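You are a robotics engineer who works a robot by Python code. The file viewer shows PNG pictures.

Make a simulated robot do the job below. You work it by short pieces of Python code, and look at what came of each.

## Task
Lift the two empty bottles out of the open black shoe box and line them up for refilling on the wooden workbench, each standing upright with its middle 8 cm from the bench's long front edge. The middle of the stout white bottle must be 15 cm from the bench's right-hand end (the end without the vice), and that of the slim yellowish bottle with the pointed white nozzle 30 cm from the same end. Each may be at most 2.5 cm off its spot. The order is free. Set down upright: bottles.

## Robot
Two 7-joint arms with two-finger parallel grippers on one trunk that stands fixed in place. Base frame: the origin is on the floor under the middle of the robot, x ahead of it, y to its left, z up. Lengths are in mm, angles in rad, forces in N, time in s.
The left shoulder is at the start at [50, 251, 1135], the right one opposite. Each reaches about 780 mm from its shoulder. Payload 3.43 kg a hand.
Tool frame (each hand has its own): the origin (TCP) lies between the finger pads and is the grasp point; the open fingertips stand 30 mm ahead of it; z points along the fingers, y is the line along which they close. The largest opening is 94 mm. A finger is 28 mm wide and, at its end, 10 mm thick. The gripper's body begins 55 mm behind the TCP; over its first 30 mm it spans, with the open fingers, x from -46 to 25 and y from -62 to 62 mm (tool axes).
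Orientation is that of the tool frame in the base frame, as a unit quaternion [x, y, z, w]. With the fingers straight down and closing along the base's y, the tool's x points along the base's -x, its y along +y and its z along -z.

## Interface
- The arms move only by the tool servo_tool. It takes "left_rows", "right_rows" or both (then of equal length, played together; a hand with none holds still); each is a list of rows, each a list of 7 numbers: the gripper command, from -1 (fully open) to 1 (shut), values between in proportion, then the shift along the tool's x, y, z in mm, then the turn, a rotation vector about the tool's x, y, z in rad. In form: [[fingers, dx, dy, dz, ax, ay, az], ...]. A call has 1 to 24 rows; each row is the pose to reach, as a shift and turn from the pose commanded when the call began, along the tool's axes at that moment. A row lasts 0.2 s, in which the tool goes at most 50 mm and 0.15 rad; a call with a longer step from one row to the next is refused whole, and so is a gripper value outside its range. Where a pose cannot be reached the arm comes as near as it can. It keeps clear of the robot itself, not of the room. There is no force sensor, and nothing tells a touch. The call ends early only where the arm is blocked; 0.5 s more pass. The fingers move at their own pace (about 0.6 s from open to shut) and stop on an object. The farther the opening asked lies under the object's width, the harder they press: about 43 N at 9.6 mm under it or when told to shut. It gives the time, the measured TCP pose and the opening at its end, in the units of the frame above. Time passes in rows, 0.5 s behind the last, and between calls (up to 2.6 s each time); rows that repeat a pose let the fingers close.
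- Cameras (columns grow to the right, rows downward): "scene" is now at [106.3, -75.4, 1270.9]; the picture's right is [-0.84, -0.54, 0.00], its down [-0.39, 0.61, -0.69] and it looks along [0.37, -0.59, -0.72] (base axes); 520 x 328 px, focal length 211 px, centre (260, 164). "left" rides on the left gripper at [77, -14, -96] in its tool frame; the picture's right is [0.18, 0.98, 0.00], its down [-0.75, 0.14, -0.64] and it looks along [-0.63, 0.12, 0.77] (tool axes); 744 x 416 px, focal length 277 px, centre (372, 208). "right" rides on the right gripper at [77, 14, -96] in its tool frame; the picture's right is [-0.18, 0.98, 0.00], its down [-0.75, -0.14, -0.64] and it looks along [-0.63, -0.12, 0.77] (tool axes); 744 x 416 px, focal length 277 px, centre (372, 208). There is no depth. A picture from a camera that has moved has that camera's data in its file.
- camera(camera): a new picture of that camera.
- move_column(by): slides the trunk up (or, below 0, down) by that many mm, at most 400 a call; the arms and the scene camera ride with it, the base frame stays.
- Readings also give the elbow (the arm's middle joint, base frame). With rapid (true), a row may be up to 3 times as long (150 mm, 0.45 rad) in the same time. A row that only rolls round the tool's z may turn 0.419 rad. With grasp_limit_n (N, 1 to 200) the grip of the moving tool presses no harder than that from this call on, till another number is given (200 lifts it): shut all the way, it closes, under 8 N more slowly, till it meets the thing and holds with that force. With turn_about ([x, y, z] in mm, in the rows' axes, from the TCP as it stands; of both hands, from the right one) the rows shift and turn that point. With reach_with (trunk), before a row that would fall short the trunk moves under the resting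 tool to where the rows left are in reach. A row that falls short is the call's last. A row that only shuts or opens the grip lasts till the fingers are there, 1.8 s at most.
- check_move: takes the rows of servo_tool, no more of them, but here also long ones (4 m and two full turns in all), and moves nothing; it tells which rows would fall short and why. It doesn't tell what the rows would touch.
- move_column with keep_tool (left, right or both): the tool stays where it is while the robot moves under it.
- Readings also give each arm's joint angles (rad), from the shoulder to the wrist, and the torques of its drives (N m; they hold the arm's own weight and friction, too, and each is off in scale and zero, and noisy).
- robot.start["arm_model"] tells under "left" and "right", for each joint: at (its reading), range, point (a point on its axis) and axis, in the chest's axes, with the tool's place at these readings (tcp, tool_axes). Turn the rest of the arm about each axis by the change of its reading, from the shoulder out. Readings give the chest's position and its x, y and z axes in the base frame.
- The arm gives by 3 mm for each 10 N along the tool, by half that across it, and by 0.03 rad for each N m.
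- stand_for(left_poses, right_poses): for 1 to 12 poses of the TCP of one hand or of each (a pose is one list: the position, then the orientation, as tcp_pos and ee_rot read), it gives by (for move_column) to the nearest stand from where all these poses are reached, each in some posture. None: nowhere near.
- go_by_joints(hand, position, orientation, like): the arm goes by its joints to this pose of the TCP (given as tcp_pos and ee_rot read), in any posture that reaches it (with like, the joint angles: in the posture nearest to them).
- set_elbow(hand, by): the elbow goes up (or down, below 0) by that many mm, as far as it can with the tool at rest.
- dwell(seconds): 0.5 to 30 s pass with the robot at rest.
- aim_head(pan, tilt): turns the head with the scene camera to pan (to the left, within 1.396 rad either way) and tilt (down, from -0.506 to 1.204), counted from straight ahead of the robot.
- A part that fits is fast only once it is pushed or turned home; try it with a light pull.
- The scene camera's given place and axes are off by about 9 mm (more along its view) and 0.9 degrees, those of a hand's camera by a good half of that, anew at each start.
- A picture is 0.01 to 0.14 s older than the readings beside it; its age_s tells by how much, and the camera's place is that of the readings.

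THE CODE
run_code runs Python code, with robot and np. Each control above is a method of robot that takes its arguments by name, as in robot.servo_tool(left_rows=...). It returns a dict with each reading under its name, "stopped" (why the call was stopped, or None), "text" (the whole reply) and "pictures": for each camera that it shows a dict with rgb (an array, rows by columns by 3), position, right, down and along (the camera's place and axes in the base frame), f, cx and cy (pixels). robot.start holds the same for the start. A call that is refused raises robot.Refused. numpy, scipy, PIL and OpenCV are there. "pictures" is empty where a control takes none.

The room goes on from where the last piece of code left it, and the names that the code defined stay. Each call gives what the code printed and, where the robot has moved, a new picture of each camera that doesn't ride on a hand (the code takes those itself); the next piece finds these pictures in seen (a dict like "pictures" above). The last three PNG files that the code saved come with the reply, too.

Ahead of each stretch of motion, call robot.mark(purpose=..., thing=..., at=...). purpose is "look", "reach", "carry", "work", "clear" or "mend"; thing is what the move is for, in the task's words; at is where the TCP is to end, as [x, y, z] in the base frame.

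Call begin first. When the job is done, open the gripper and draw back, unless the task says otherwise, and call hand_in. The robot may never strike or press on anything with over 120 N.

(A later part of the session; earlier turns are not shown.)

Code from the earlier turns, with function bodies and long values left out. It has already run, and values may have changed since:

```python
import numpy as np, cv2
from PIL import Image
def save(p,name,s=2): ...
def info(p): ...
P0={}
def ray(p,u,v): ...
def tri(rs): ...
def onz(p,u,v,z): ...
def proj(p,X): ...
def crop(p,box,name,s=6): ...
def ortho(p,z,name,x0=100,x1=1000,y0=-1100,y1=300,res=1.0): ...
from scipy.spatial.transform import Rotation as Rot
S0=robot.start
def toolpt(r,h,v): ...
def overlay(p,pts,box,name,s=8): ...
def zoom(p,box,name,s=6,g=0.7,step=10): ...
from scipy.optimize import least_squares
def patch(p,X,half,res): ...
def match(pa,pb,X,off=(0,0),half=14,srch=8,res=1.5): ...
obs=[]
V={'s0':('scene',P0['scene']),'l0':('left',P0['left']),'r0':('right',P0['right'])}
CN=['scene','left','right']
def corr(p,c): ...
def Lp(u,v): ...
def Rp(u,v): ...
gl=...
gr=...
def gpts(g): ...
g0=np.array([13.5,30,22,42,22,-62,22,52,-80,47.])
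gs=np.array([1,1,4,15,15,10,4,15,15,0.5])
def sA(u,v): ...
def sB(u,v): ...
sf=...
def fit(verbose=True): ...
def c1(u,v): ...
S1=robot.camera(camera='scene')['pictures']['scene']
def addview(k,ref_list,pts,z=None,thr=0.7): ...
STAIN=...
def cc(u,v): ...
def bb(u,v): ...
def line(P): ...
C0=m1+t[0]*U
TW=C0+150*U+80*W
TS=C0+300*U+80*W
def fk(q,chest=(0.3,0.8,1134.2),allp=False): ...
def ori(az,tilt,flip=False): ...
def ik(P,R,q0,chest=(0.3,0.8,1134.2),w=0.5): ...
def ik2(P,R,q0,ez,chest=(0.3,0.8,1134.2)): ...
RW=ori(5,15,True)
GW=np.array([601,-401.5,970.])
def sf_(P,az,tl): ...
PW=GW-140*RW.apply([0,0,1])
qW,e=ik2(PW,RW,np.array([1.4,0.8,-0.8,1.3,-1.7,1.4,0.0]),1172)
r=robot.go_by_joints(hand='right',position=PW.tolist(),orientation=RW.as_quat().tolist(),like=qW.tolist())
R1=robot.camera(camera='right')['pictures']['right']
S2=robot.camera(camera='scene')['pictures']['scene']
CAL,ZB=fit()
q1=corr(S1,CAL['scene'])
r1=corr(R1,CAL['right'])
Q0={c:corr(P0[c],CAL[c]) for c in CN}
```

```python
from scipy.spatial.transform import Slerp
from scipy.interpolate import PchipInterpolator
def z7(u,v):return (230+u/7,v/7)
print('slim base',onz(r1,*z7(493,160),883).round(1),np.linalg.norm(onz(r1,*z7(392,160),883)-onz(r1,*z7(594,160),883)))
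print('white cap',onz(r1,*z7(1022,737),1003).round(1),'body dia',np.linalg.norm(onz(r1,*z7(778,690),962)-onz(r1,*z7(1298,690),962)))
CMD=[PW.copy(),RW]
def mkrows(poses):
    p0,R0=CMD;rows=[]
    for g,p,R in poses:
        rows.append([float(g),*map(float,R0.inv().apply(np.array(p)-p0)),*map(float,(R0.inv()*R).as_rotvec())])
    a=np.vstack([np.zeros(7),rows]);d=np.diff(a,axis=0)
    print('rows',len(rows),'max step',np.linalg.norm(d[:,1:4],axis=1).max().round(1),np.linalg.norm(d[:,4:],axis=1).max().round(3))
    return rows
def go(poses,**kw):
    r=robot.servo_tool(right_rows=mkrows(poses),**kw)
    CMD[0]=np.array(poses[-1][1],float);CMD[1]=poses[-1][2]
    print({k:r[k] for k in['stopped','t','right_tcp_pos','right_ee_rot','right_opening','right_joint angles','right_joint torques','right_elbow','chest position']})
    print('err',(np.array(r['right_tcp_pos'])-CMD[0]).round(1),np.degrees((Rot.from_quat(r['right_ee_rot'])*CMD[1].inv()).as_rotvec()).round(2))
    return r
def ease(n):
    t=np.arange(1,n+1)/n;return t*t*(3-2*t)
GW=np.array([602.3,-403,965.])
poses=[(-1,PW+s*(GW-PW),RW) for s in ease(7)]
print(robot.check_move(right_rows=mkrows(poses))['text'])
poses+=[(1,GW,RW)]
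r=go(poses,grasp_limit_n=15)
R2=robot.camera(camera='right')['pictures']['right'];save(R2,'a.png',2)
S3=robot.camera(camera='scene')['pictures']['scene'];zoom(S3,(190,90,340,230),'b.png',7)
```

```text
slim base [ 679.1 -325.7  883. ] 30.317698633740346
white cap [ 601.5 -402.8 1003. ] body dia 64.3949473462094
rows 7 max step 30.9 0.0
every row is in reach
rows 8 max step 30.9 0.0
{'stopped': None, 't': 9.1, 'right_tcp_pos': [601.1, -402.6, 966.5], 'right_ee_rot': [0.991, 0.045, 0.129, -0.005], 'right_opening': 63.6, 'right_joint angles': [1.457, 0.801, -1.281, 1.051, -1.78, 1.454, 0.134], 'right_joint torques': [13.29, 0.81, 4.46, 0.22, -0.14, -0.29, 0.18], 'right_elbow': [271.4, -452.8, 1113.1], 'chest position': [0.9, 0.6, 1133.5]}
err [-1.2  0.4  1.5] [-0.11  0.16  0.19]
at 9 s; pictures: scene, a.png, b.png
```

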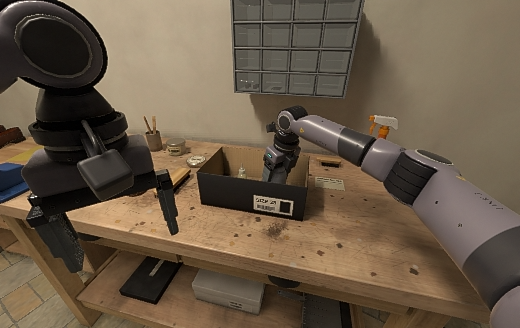

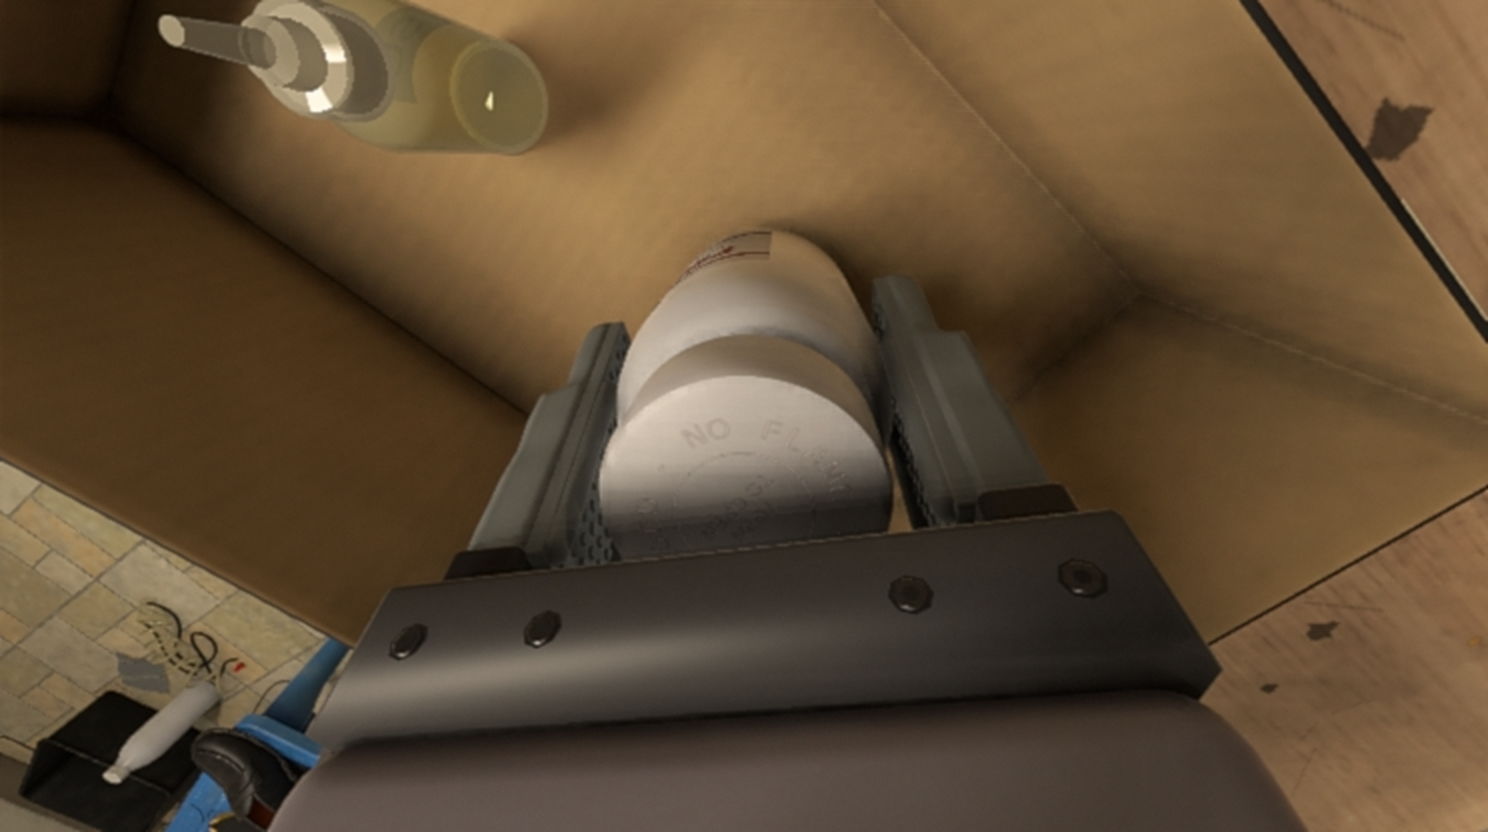

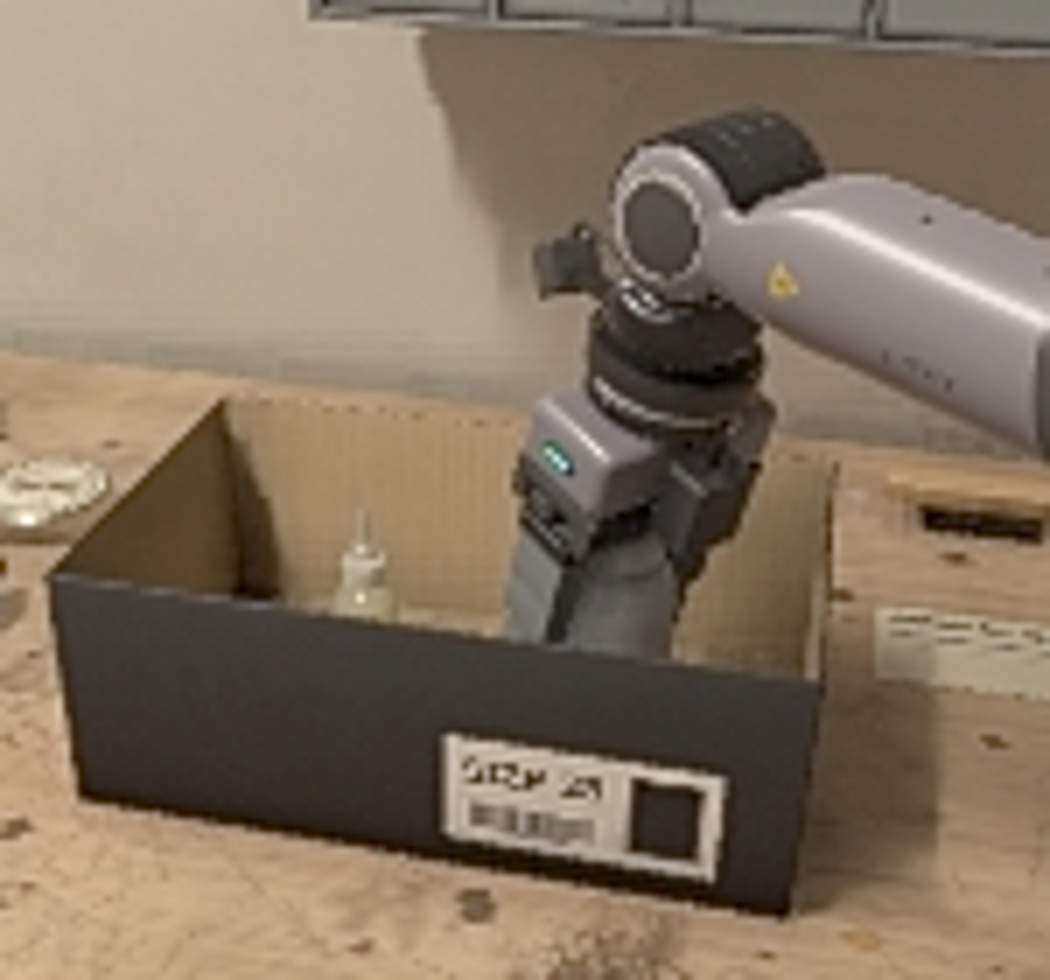

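```python
r2=corr(R2,CAL['right'])
print('slim base',tri([ray(r1,*z7(493,160)),ray(r2,498/2,97/2)]))
print('slim tip',tri([ray(q1,*bb(301,395)),ray(Q0['scene'],*c1(579,303)),ray(r2,172/2,30/2)]))
print('floor corner BR',tri([ray(r1,998/2,172/2),ray(r2,1139/2,293/2)]))
print('floor corner FL',tri([ray(r1,352/2,55/2),ray(r2,108/2,120/2)]))
print('stain',tri([ray(r1,1144/2,62/2),ray(r2,1398/2,127/2)]))
def path(wps,n,g):
    # wps: (time, x,y,z, azimuth, lean); smooth, no overshoot
    w=np.array(wps,float);t=np.r_[w[0,0]-1,w[:,0],w[-1,0]+1];y=np.vstack([w[0,1:],w[:,1:],w[-1,1:]])
    f=PchipInterpolator(t,y);out=[]
    for s in np.linspace(w[0,0],w[-1,0],n+1)[1:]:
        v=f(s);out.append((g(s) if callable(g) else g,v[:3],ori(v[3],v[4],True)))
    return out
zP=GW[2]-2.5
wps=[(0,*GW,5,15),(2.5,601,-403,1030,5,15),(5,585,-407,1102,3,15),(7,520,-428,1118,-5,15),(11,360,-485,1108,-25,15),(14,268,-518,1060,-34,15),(16,*TW,1005,-35,15),(19,*TW,zP,-35,15)]
posesC=path(wps,19,1)
for g,p,R in posesC:print(p.round())
print(robot.check_move(right_rows=mkrows(posesC))['text'])
```

```text
slim base (array([ 679.2786688 , -326.36523631,  886.33086482]), [0.8, 0.8])
slim tip (array([ 680.05648053, -325.52248089,  990.08945258]), [0.8, 0.6, 0.6])
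floor corner BR (array([ 600.6356209 , -531.83225683,  884.89147673]), [0.8, 0.8])
floor corner FL (array([ 686.89773616, -194.77094437,  888.11855468]), [0.8, 0.8])
stain (array([ 645.00279932, -598.60203379,  882.81728917]), [0.7, 0.7])
[ 602. -403.  981.]
[ 601. -403. 1014.]
[ 600. -403. 1045.]
[ 594. -405. 1079.]
[ 585. -407. 1102.]
[ 559. -415. 1113.]
[ 520. -428. 1118.]
[ 482. -441. 1117.]
[ 440. -456. 1115.]
[ 398. -471. 1112.]
[ 360. -485. 1108.]
[ 324. -498. 1098.]
[ 291. -510. 1081.]
[ 268. -518. 1060.]
[ 254. -523. 1032.]
[ 248. -525. 1005.]
[ 248. -525.  985.]
[ 248. -525.  969.]
[ 248. -525.  962.]
rows 19 max step 44.6 0.095
every row is in reach
at 9 s; pictures: scene
```

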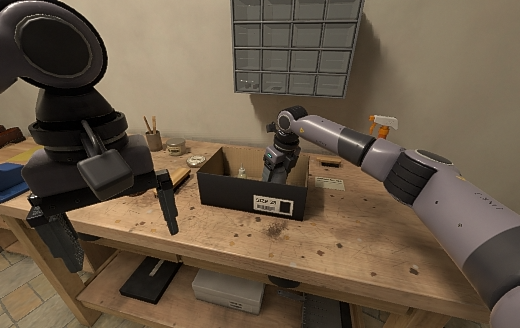

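```python
robot.mark(purpose='carry',thing='stout white bottle',at=[*map(float,TW),float(zP)])
r=go(posesC)
R3=robot.camera(camera='right')['pictures']['right'];save(R3,'a.png',2)
S4=robot.camera(camera='scene')['pictures']['scene'];save(S4,'b.png',3)
```

```text
rows 19 max step 44.6 0.095
{'stopped': None, 't': 13.4, 'right_tcp_pos': [246.5, -525.0, 962.5], 'right_ee_rot': [0.946, -0.296, 0.127, 0.039], 'right_opening': 63.6, 'right_joint angles': [1.593, 2.094, -1.515, 2.238, -1.714, 1.443, 0.757], 'right_joint torques': [1.18, -0.84, 5.15, -1.01, -0.27, -0.28, 0.11], 'right_elbow': [-80.8, -521.9, 1124.9], 'chest position': [0.2, -0.4, 1128.5]}
err [-1.5 -0.3  0. ] [-0.09 -0.27  0.26]
at 13 s; pictures: scene, a.png, b.png
```

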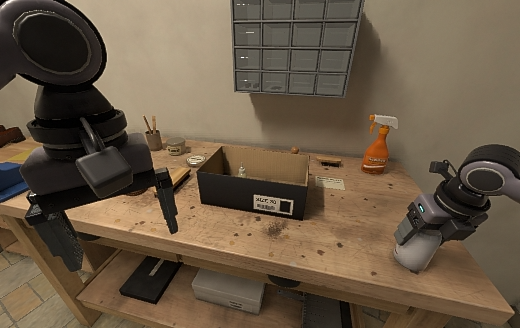

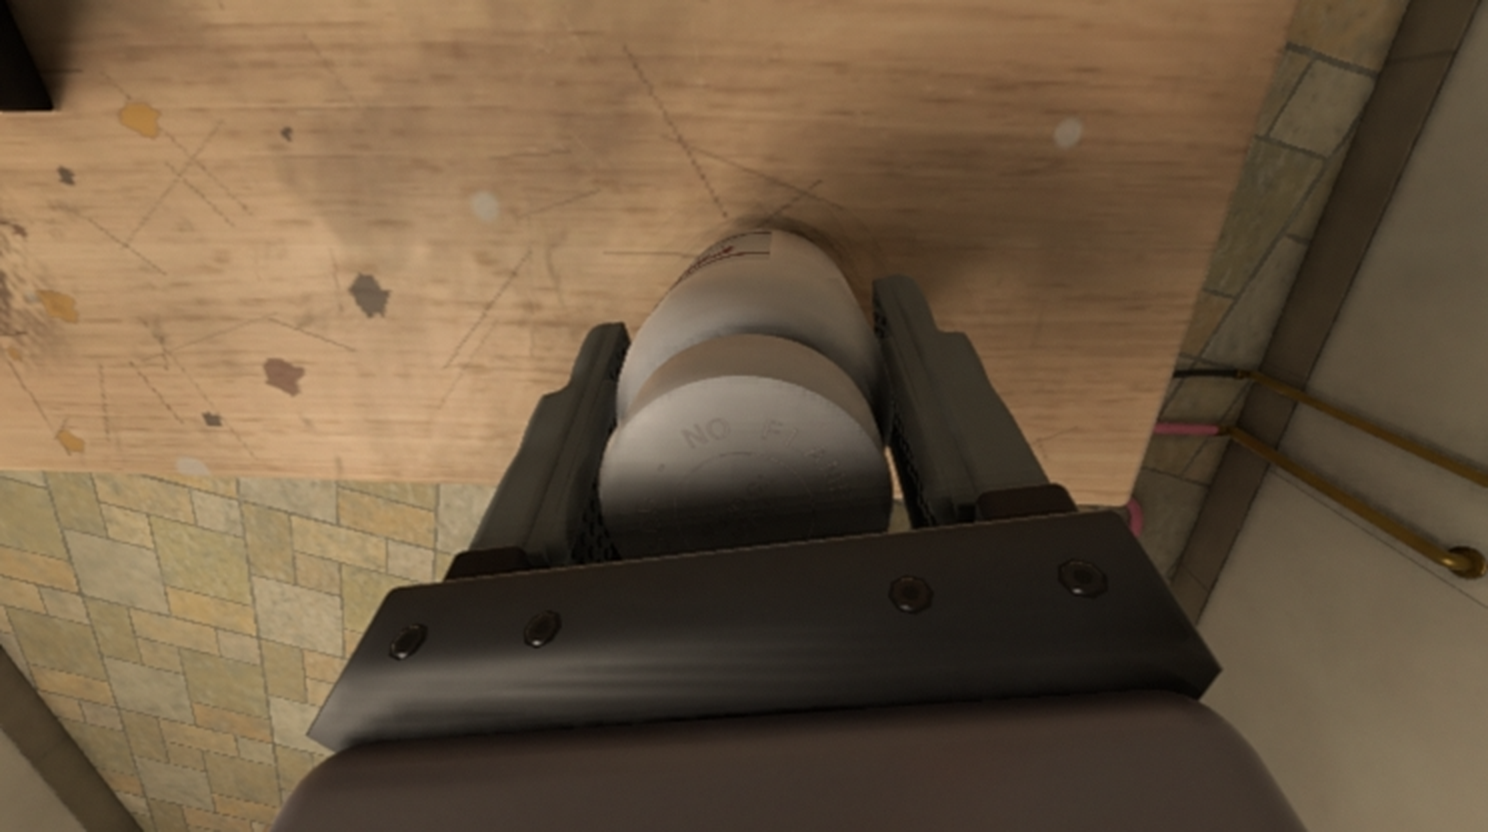

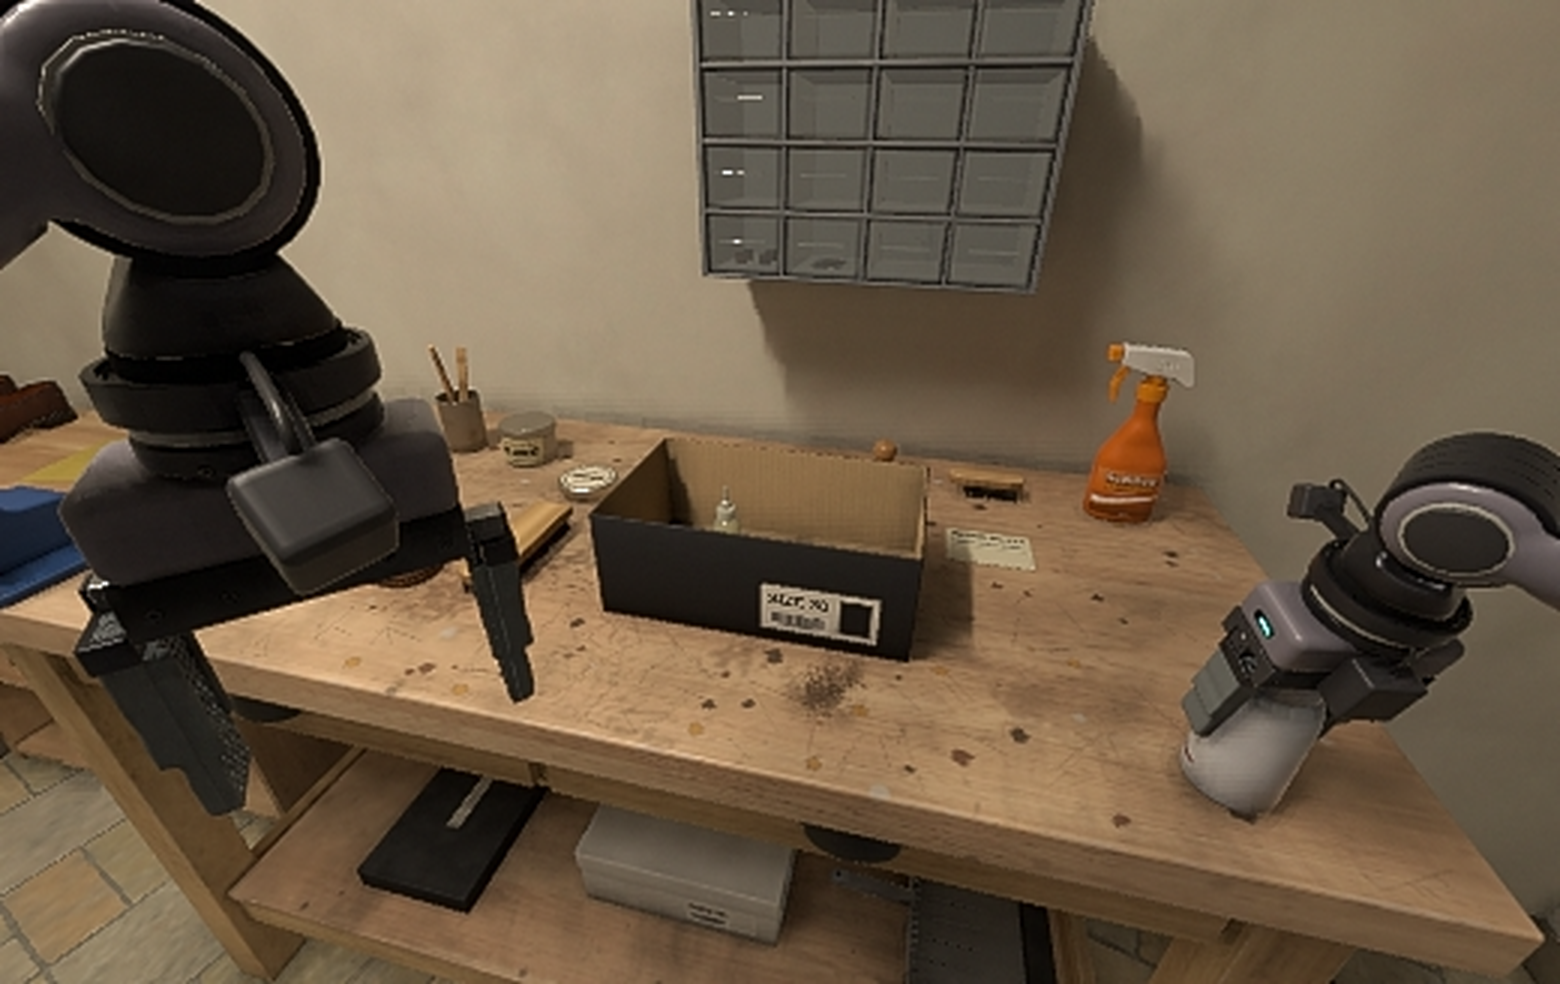

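```python
V['r3']=('right',R3)
addview('r3',['r0','r1','s1'],[(367,-367),(358,-424),(380,-325),(344,-483),(222,-634),(444,-421),(423,-264),(446,-329),(405,-454)],thr=0.85)
CAL,ZB=fit()
r3=corr(R3,CAL['right']);q1=corr(S1,CAL['scene']);r1=corr(R1,CAL['right']);r2=corr(R2,CAL['right']);r0=corr(P0['right'],CAL['right'])
for a,b in[((369,295),(680,271)),((284,376),(755,269)),((485,206),(601,268)),((1068,131),(320,138))]:
    print(tri([ray(r3,a[0]/2,a[1]/2),ray(r0,b[0]/2,b[1]/2)]))
fe=[onz(r3,u/2,v/2,ZB) for u,v in[(5,470),(480,485),(1128,504)]];re=[onz(r3,u/2,v/2,ZB) for u,v in[(1128,504),(1215,255),(1298,0)]]
m1,U=line(fe);m2,W=line(re)
t=np.linalg.solve(np.array([U,-W]).T,m2-m1);C1=m1+t[0]*U;print('corner',C1.round(1),C0.round(1))
def uv(p):return np.linalg.solve(np.array([U,W]).T,np.array(p)[:2]-C1).round(1)
print('white now',uv(np.array(r['right_tcp_pos'])),'slim target',uv(TS),(C1+300*U+80*W).round(1))
# slim bottle profile from the close picture
SB=np.array([679.7,-326.0])
im=Image.fromarray(np.asarray(R2['rgb']).astype(np.uint8)).crop((60,0,300,100));im=np.array(im.resize((1440,600),Image.BICUBIC))
for z,rad,col in[(884,15.5,(255,0,0)),(940,15.5,(0,255,0)),(950,15.5,(0,0,255)),(958,10,(255,0,255)),(968,10,(0,255,255)),(990,2,(255,0,0))]:
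    for a in np.linspace(0,2*np.pi,40):
        u,v=proj(r2,[SB[0]+rad*np.cos(a),SB[1]+rad*np.sin(a),z]);cv2.circle(im,(int((u-60)*6),int(v*6)),2,col,-1)
Image.fromarray(im).save('a.png')
zoom(S4,(380,200,460,290),'b.png',10)
```

```text
r3 r0 [ 367. -367.] [1.4 3.4] 0.97
r3 r1 [ 367. -367.] [2.7 3.4] 0.94
r3 s1 [ 367. -367.] [1.4 3.3] 0.97
r3 r0 [ 358. -424.] [1.3 2.8] 0.99
r3 s1 [ 358. -424.] [1.3 2.6] 0.97
r3 r0 [ 380. -325.] [1.7 4.2] 0.98
r3 r1 [ 380. -325.] [2.5 4.2] 0.97
r3 s1 [ 380. -325.] [1.5 4.1] 0.96
r3 r0 [ 344. -483.] [1.3 2.1] 0.9
r3 s1 [ 344. -483.] [1.3 2. ] 0.87
r3 r0 [ 222. -634.] [0.  0.2] 0.9
r3 r0 [ 405. -454.] [2.  2.8] 0.89
r3 r1 [ 405. -454.] [2.9 2.8] 0.92
scene [ 1.4 -7.4 10.9] [ 0.33  0.75 -0.53] sd [0.6 0.5 0.4] [0.06 0.06 0.03]
left [1.5 2.4 4.2] [0.02 0.74 0.13] sd [0.2 0.5 0.7] [0.05 0.03 0.05]
right [-1.7 -1.3 -4.2] [ 0.31 -0.5  -0.17] sd [0.2 0.5 0.6] [0.06 0.03 0.05]
zb 878.8 0.7 g [ 13.3  28.5  26.1  37.6  20.7 -66.3  25.   45.2 -75.8  47.8]
[np.float64(0.46), np.float64(0.88), np.float64(0.73), np.float64(0.81)]
(array([ 356.9793042 , -425.17109265,  877.51583013]), [0.3, 0.3])
(array([ 366.15254414, -368.08700272,  876.86142792]), [0.2, 0.2])
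(array([ 343.06840442, -484.22959986,  877.84042487]), [0.0, 0.0])
(array([ 221.63790053, -637.49984174,  876.08936907]), [0.4, 0.4])
44.94 [-0.1  0.2 -0.1]
-44.82 [ 0.3 -0.6  0.4]
corner [  86.1 -579.4] [  85.8 -574.7]
white now [151.6  74.8] slim target [302.9  74.9] [ 355.2 -423.9]
at 13 s; pictures: a.png, b.png
```

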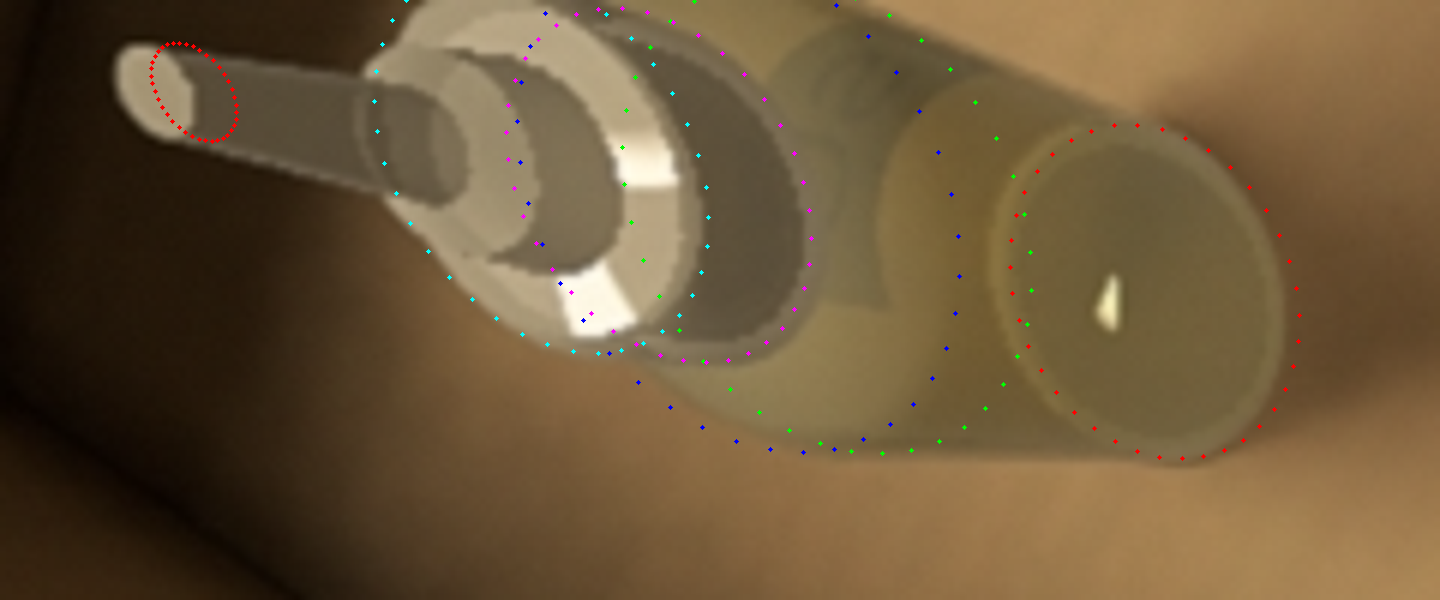

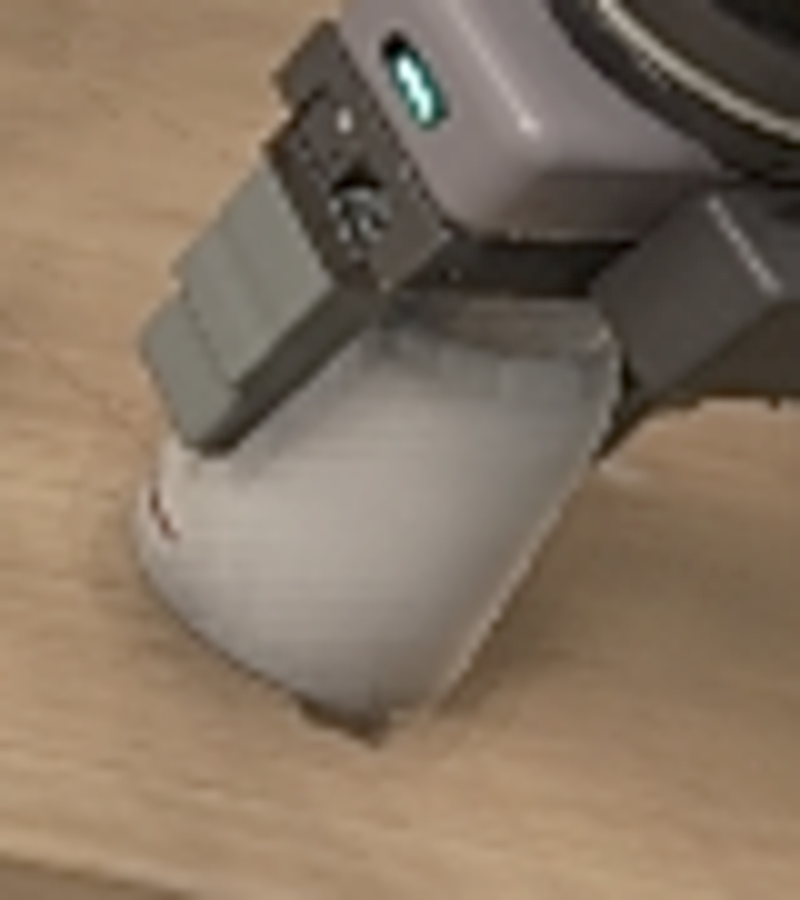

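```python
V['r2']=('right',R2)
addview('r2',['r0','r1','s1'],[(643,-600),(437,-645),(400,-634)],thr=0.8)
addview('r1',['r0','s1','s0'],[(437,-645),(400,-634),(508,-568)],thr=0.8)
obs.append(('free',{'r1':np.array(z7(493,160)),'r2':np.array([249,48.5])}))
obs.append(('free',{'r1':np.array([499,86.]),'r2':np.array([569.5,146.5])}))
obs.append(('free',{'s1':np.array(bb(301,395)),'s0':np.array(c1(579,303)),'r2':np.array([60+155/6,92/6])}))
def fit2():
    ks=list(V);kinds=[k for k,_ in obs]
    Q={k:corr(p,CAL[c]) for k,(c,p) in V.items()}
    X0=[]
    for kind,d in obs:
        X0.append(tri([ray(Q[k],*uv) for k,uv in d.items()])[0] if kind=='free' else np.mean([onz(Q[k],*uv,0 if kind=='floor' else ZB) for k,uv in d.items()],0))
    nv=len(ks)
    def cams(x):
        C={c:x[6*i:6*i+6] for i,c in enumerate(CN)}
        Qc={k:corr(p,C[c]) for k,(c,p) in V.items()}
        return C,Qc,{k:corr(Qc[k],x[29+6*i:35+6*i]) for i,k in enumerate(ks)}
    def res(x):
        C,Qc,Q=cams(x);zb=x[18];g=x[19:29];r=[]
        for kind,d in obs:
            if kind=='free': X,_=tri([ray(Q[k],*uv) for k,uv in d.items()])
            else:
                w=np.array([1/np.linalg.norm(onz(Q[k],*uv,0 if kind=='floor' else zb)-Q[k]['position'])**2 for k,uv in d.items()])
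                X=(w[:,None]*np.array([onz(Q[k],*uv,0 if kind=='floor' else zb) for k,uv in d.items()])).sum(0)/w.sum()
            for k,uv in d.items(): r+=list((proj(Q[k],X)-uv)/(0.8 if kind=='free' else 0.3))
        for h,k,gg in(('left','l0',gl),('right','r0',gr)):
            for P,uv in zip(gpts(g),gg): r+=list((proj(Qc[k],toolpt(S0,h,P))-uv)/0.6)
        for h,P,uv in sf: r+=list((proj(Q['s0'],toolpt(S0,h,P))-uv)/1.5)
        r+=list(x[:6]/[7,7,12,.012,.012,.012])+list(x[6:12]/[4,4,6,.007,.007,.007])+list(x[12:18]/[4,4,6,.007,.007,.007])+list((g-g0)/gs)
        for i,k in enumerate(ks): r+=list(x[29+6*i:35+6*i]/(np.array([2,2,2,.005,.005,.005])*(0.4 if k[0]=='s' else 1)))
        return np.array(r)
    x0=np.r_[CAL['scene'],CAL['left'],CAL['right'],ZB,g0,np.zeros(6*nv)]
    s=least_squares(res,x0,x_scale=np.r_[[1,1,1,.002,.002,.002]*3,np.ones(11),[1,1,1,.002,.002,.002]*nv],loss='soft_l1',max_nfev=25)
    x=s.x;C,Qc,Q=cams(x);print('zb',x[18].round(1),'rms',np.sqrt(np.mean(s.fun**2)).round(2),'g',x[19:29].round(1))
    for c in CN:print(c,C[c][:3].round(1),np.degrees(C[c][3:]).round(2))
    for i,k in enumerate(ks):print(k,'shift',(Q[k]['position']-Qc[k]['position']).round(1),np.degrees(x[32+6*i:35+6*i]).round(2),'height over bench',(Q[k]['position'][2]-x[18]).round(1))
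    for kind,d in obs:
        if kind=='free':print(tri([ray(Q[k],*uv) for k,uv in d.items()]))
    return C,x[18],Q
C2,ZB2,QQ=fit2()
```

```text
r2 s1 [ 437. -645.] [2.4 2.4] 0.94
r2 r0 [ 400. -634.] [3.4 2.1] 0.96
r2 s1 [ 400. -634.] [2.5 2.6] 0.94
zb 878.6 rms 0.3 g [ 13.3  29.2  23.4  39.6  21.8 -63.6  22.5  47.4 -73.8  47.9]
scene [-0.  -7.2 10.9] [ 0.32  0.84 -0.49]
left [1.1 1.5 5.1] [-0.18  0.62  0.13]
right [-0.7 -2.1 -3.3] [ 0.21 -0.64 -0.23]
s0 shift [-0.1  0.   0. ] [-0.01  0.02  0.01] height over bench 389.5
l0 shift [-0.   0.1 -0.9] [ 0.01  0.07 -0.01] height over bench 323.6
r0 shift [-0.4 -0.3  0.2] [-0.02  0.08  0.14] height over bench 397.6
s1 shift [ 0.2 -0.   0. ] [ 0.02 -0.   -0.02] height over bench 422.9
r1 shift [ 0.6 -0.1  0.7] [-0.08  0.01  0.14] height over bench 341.7
s2 shift [0. 0. 0.] [-0.  0.  0.] height over bench 420.5
r3 shift [0.  1.  2.1] [ 0.06 -0.03  0.03] height over bench 201.4
r2 shift [-1.2  1.5  0.8] [ 0.02 -0.1  -0.43] height over bench 204.0
(array([ 675.97755743, -331.49523082,  905.69251469]), [0.4, 0.4])
(array([ 599.93680845, -533.59673341,  879.56423318]), [0.0, 0.0])
(array([ 678.16221554, -323.94428367,  991.6136333 ]), [0.7, 0.7, 0.1])
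at 13 s; pictures: none, as the robot has not moved
```

```python
p0=CMD[0].copy();R0=CMD[1]
up=p0+[4,2,100]
posesA=[(-1,p0,R0)]+[(-1,p0+s*(up-p0),R0) for s in ease(4)]
GS=np.array([679.3,-325.3,942.]);AZ,TL=28,36;RS=ori(AZ,TL,True);PS=GS-125*RS.apply([0,0,1]);print(PS)
print(sf_(GS,AZ,TL),sf_(PS,AZ,TL))
posesB=path([(0,*up,-35,15),(3,310,-498,1085,-23,19),(6,420,-450,1093,-3,26),(9,530,-400,1082,17,32),(13,*PS,AZ,TL)],13,lambda s:-1+0.68*min(1,max(0,(s-3)/5)))
chk=posesA+posesB+[(-0.32,PS+s*(GS-PS),RS) for s in ease(5)]
c=robot.check_move(right_rows=mkrows(chk));print(c['text'])
if 'every row is in reach' in c['text']:
    robot.mark(purpose='clear',thing='stout white bottle',at=up.tolist())
    r=go(posesA)
    robot.mark(purpose='reach',thing='slim yellowish bottle',at=GS.tolist())
    r=go(posesB)
    R4=robot.camera(camera='right')['pictures']['right'];save(R4,'a.png',2)
    S5=robot.camera(camera='scene')['pictures']['scene'];save(S5,'b.png',3)
```

```text
[ 614.4270533  -359.79355762 1043.1271243 ]
by: 0.0 by: 0.0
rows 23 max step 42.8 0.133
every row is in reach
rows 5 max step 34.4 0.0
{'stopped': None, 't': 15.2, 'right_tcp_pos': [252.2, -523.9, 1065.4], 'right_ee_rot': [0.946, -0.296, 0.126, 0.038], 'right_opening': 94.1, 'right_joint angles': [1.641, 1.97, -1.159, 2.14, -1.52, 1.796, 0.759], 'right_joint torques': [0.99, -1.14, 4.12, -1.86, -0.31, -0.25, 0.15], 'right_elbow': [-49.7, -533.4, 1126.5], 'chest position': [-0.5, -0.4, 1126.7]}
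err [ 0.2 -1.2  2.9] [ 0.06 -0.19  0.27]
rows 13 max step 42.8 0.133
{'stopped': None, 't': 18.3, 'right_tcp_pos': [614.4, -359.2, 1042.3], 'right_ee_rot': [0.923, 0.231, 0.3, -0.074], 'right_opening': 64.0, 'right_joint angles': [1.503, 0.92, -1.218, 1.25, -1.593, 1.225, -0.19], 'right_joint torques': [12.17, 0.6, 4.86, 0.22, -0.11, -0.64, 0.24], 'right_elbow': [245.2, -477.9, 1123.4], 'chest position': [0.5, 0.1, 1129.5]}
err [-0.   0.6 -0.8] [-0.11 -0.04  0.06]
at 18 s; pictures: scene, a.png, b.png
```

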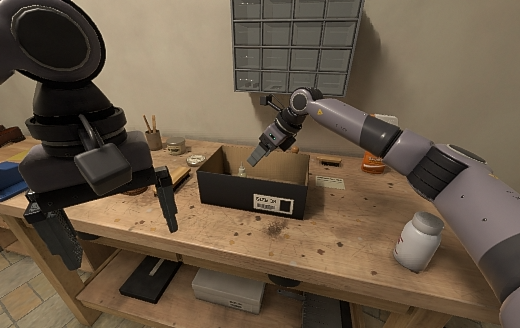

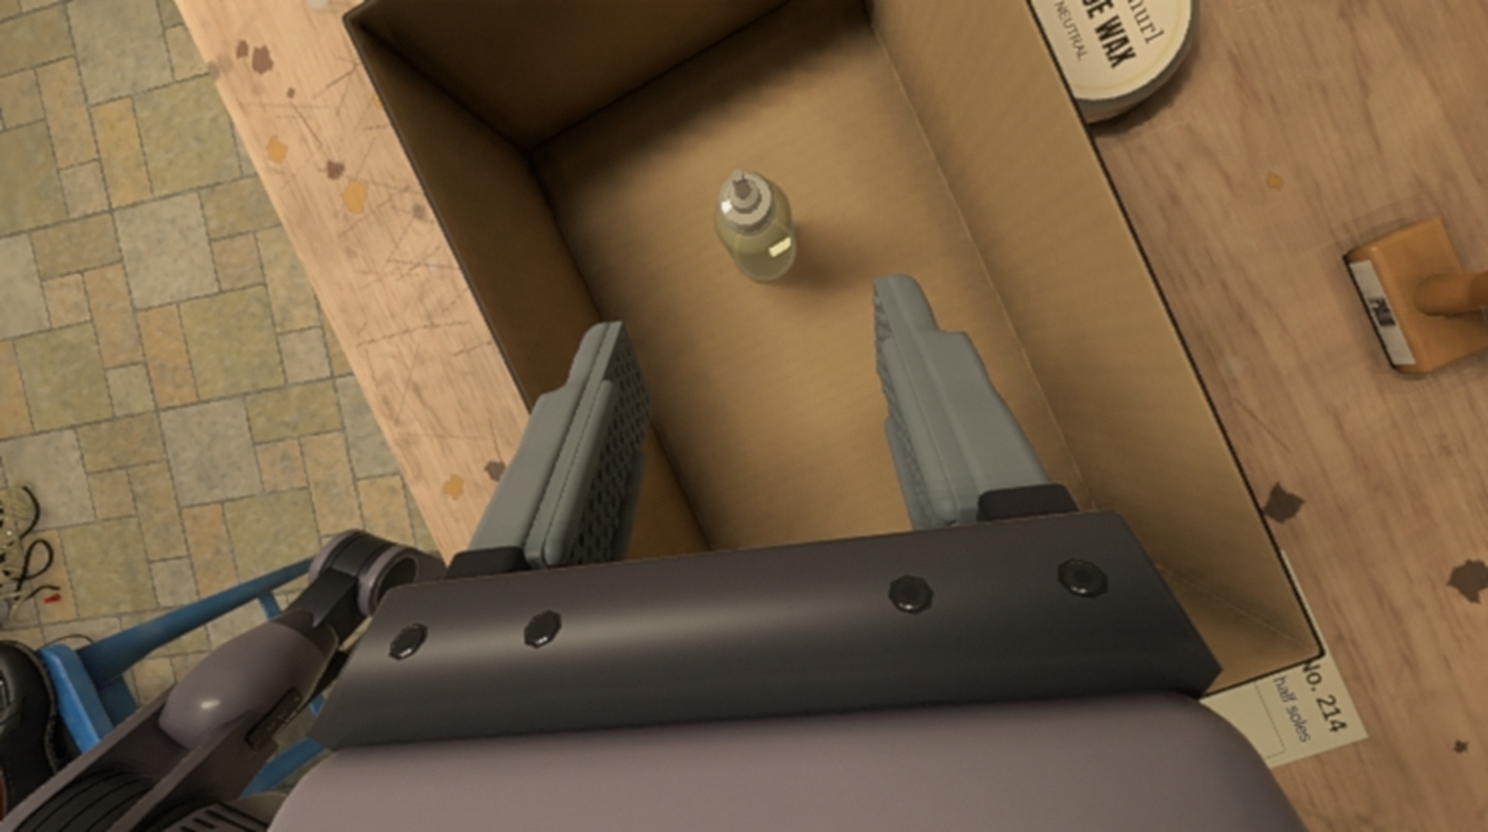

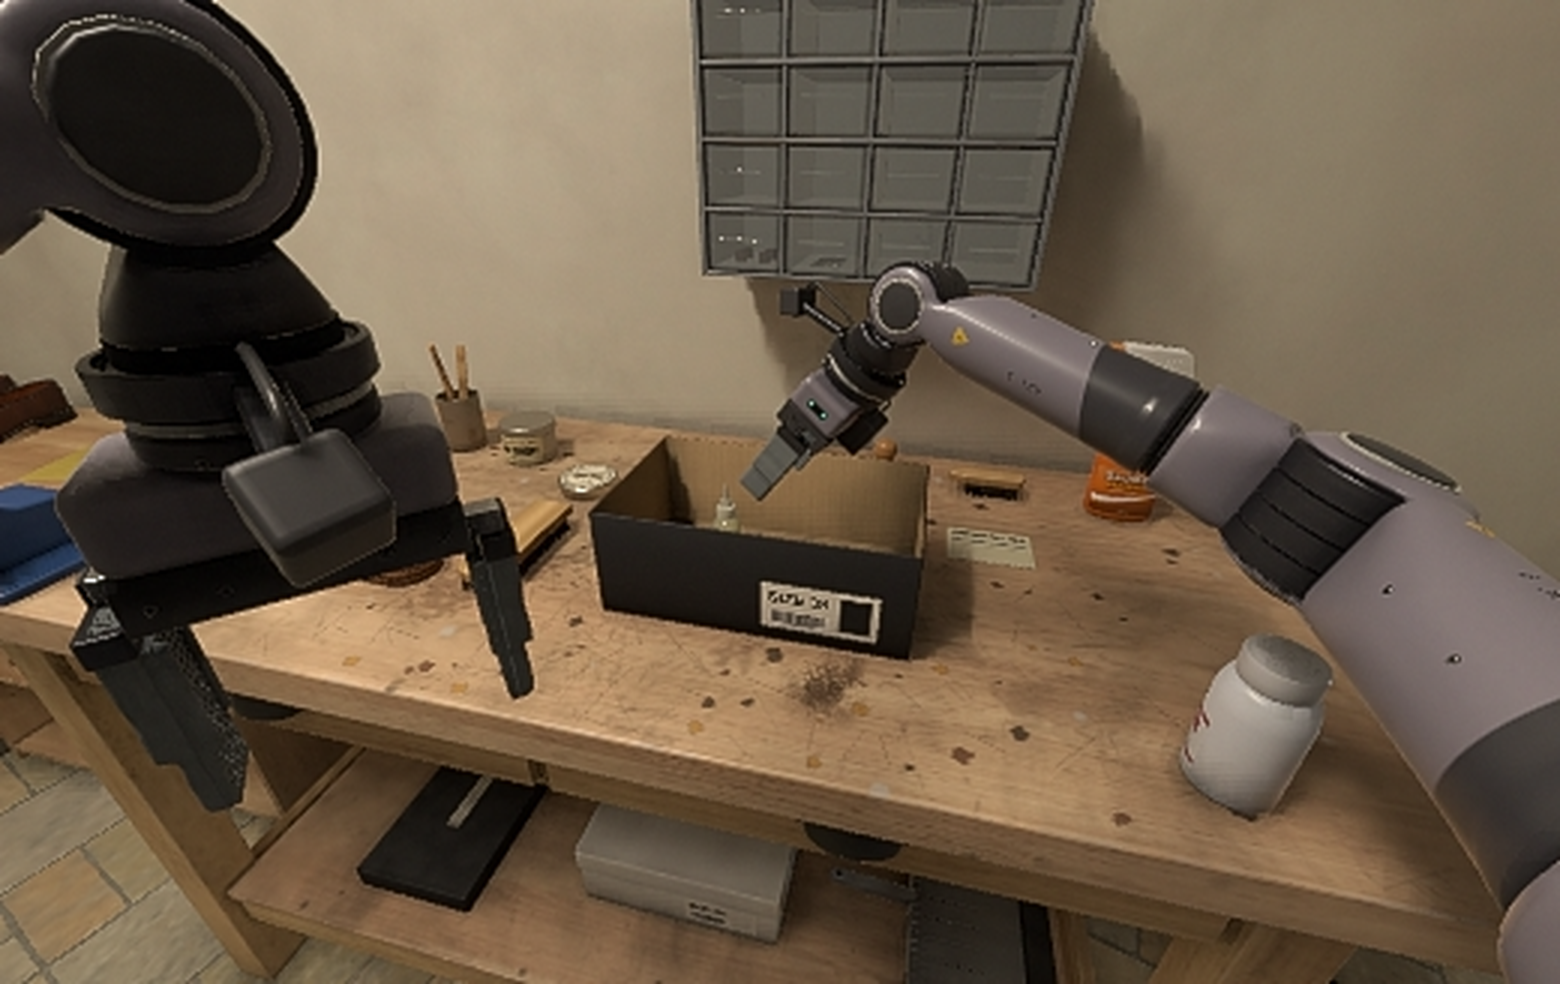

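```python
r4=corr(R4,C2['right'])
print('base',onz(r4,765/2,250/2,882).round(1),'tip',onz(r4,737/2,175/2,991).round(1),'cap',onz(r4,744/2,203/2,968).round(1))
rim=[onz(r4,u/2,v/2,996) for u,v in[(345,18),(527,405),(1030,0),(1322,654)]];print(np.round(rim))
a,b=rim[0][:2],rim[1][:2];n=np.array([-(b-a)[1],(b-a)[0]]);n/=np.linalg.norm(n);n*=np.sign(n@(GS[:2]-a))
a2,b2=rim[2][:2],rim[3][:2];n2=np.array([-(b2-a2)[1],(b2-a2)[0]]);n2/=np.linalg.norm(n2);n2*=np.sign(n2@(GS[:2]-a2))
for nm,P in dict(rail=[-23,50,-55],rail2=[-23,-50,-55],box=[-26,56,-76],box2=[-26,-56,-76],boxr=[-26,56,-105],boxr2=[-26,-56,-105],blk=[-46,20,-55],blk2=[-46,-20,-95],ring=[-30,-30,-130]).items():
    X=GS+RS.apply(P);print(nm,X.round(),'front',round(n@(X[:2]-a),1),'back',round(n2@(X[:2]-a2),1))
im=Image.fromarray(np.asarray(R4['rgb']).astype(np.uint8)).crop((330,70,430,155));im=np.array(im.resize((1000,850),Image.BICUBIC))
for z,rad,col in[(882,15.5,(255,0,0)),(945,15.5,(0,255,0)),(968,10,(0,255,255)),(991,2,(255,0,0))]:
    for t in np.linspace(0,2*np.pi,40):
        u,v=proj(r4,[GS[0]+rad*np.cos(t),GS[1]+rad*np.sin(t),z]);cv2.circle(im,(int((u-330)*10),int((v-70)*10)),2,col,-1)
Image.fromarray(im).save('a.png')
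```

```text
base [ 680.3 -325.4  882. ] tip [ 679.7 -325.8  991. ] cap [ 678.  -325.8  968. ]
[[ 687. -188.  996.]
 [ 588. -285.  996.]
 [ 748. -390.  996.]
 [ 603. -534.  996.]]
rail [ 658. -393.  973.] front 125.9 back 61.3
rail2 [ 611. -305.  973.] front 30.1 back 157.0
box [ 648. -406.  988.] front 127.4 back 59.8
box2 [ 595. -307.  988.] front 20.1 back 167.0
boxr [ 633. -414. 1012.] front 122.5 back 64.7
boxr2 [ 580. -315. 1012.] front 15.2 back 171.9
blk [ 627. -376.  959.] front 91.8 back 95.3
blk2 [ 588. -351.  992.] front 46.7 back 140.4
ring [ 576. -346. 1030.] front 35.0 back 152.2
at 18 s; pictures: a.png
```

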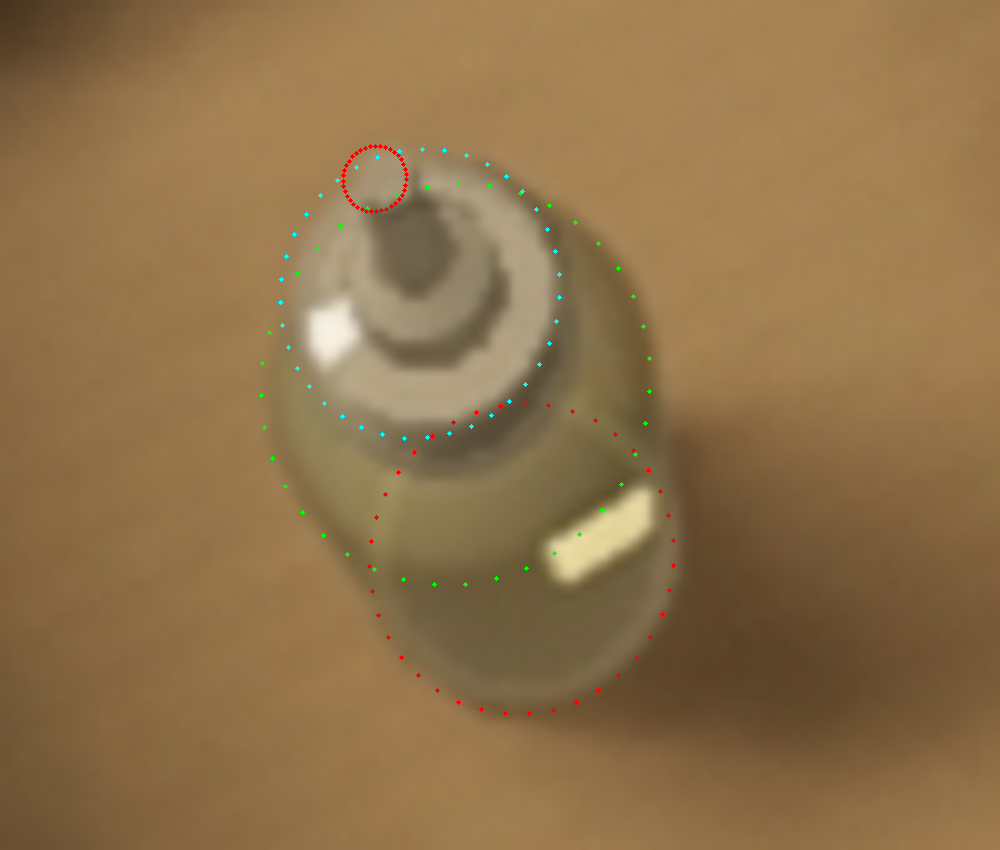

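```python
GS=np.array([679.6,-325.6,939.])
poses=[(-0.32,PS+s*(GS-PS),RS) for s in ease(7)]
c=robot.check_move(right_rows=mkrows(poses));print(c['text'])
if 'every row is in reach' in c['text']:
    rG=go(poses+[(1,GS,RS)],grasp_limit_n=12)
    R5=robot.camera(camera='right')['pictures']['right'];save(R5,'a.png',2)
    S6=robot.camera(camera='scene')['pictures']['scene'];zoom(S6,(190,90,340,230),'b.png',7)
```

```text
rows 7 max step 27.1 0.0
every row is in reach
rows 8 max step 27.1 0.0
{'stopped': None, 't': 22.7, 'right_tcp_pos': [680.3, -325.8, 940.3], 'right_ee_rot': [0.923, 0.23, 0.3, -0.072], 'right_opening': 30.4, 'right_joint angles': [1.37, 0.648, -1.25, 0.88, -1.63, 1.021, -0.337], 'right_joint torques': [14.28, 1.06, 3.92, 0.62, -0.03, -0.52, 0.17], 'right_elbow': [295.3, -415.8, 1083.1], 'chest position': [0.4, 0.1, 1129.5]}
err [ 0.7 -0.2  1.3] [-0.29 -0.08 -0.11]
at 23 s; pictures: scene, a.png, b.png
```

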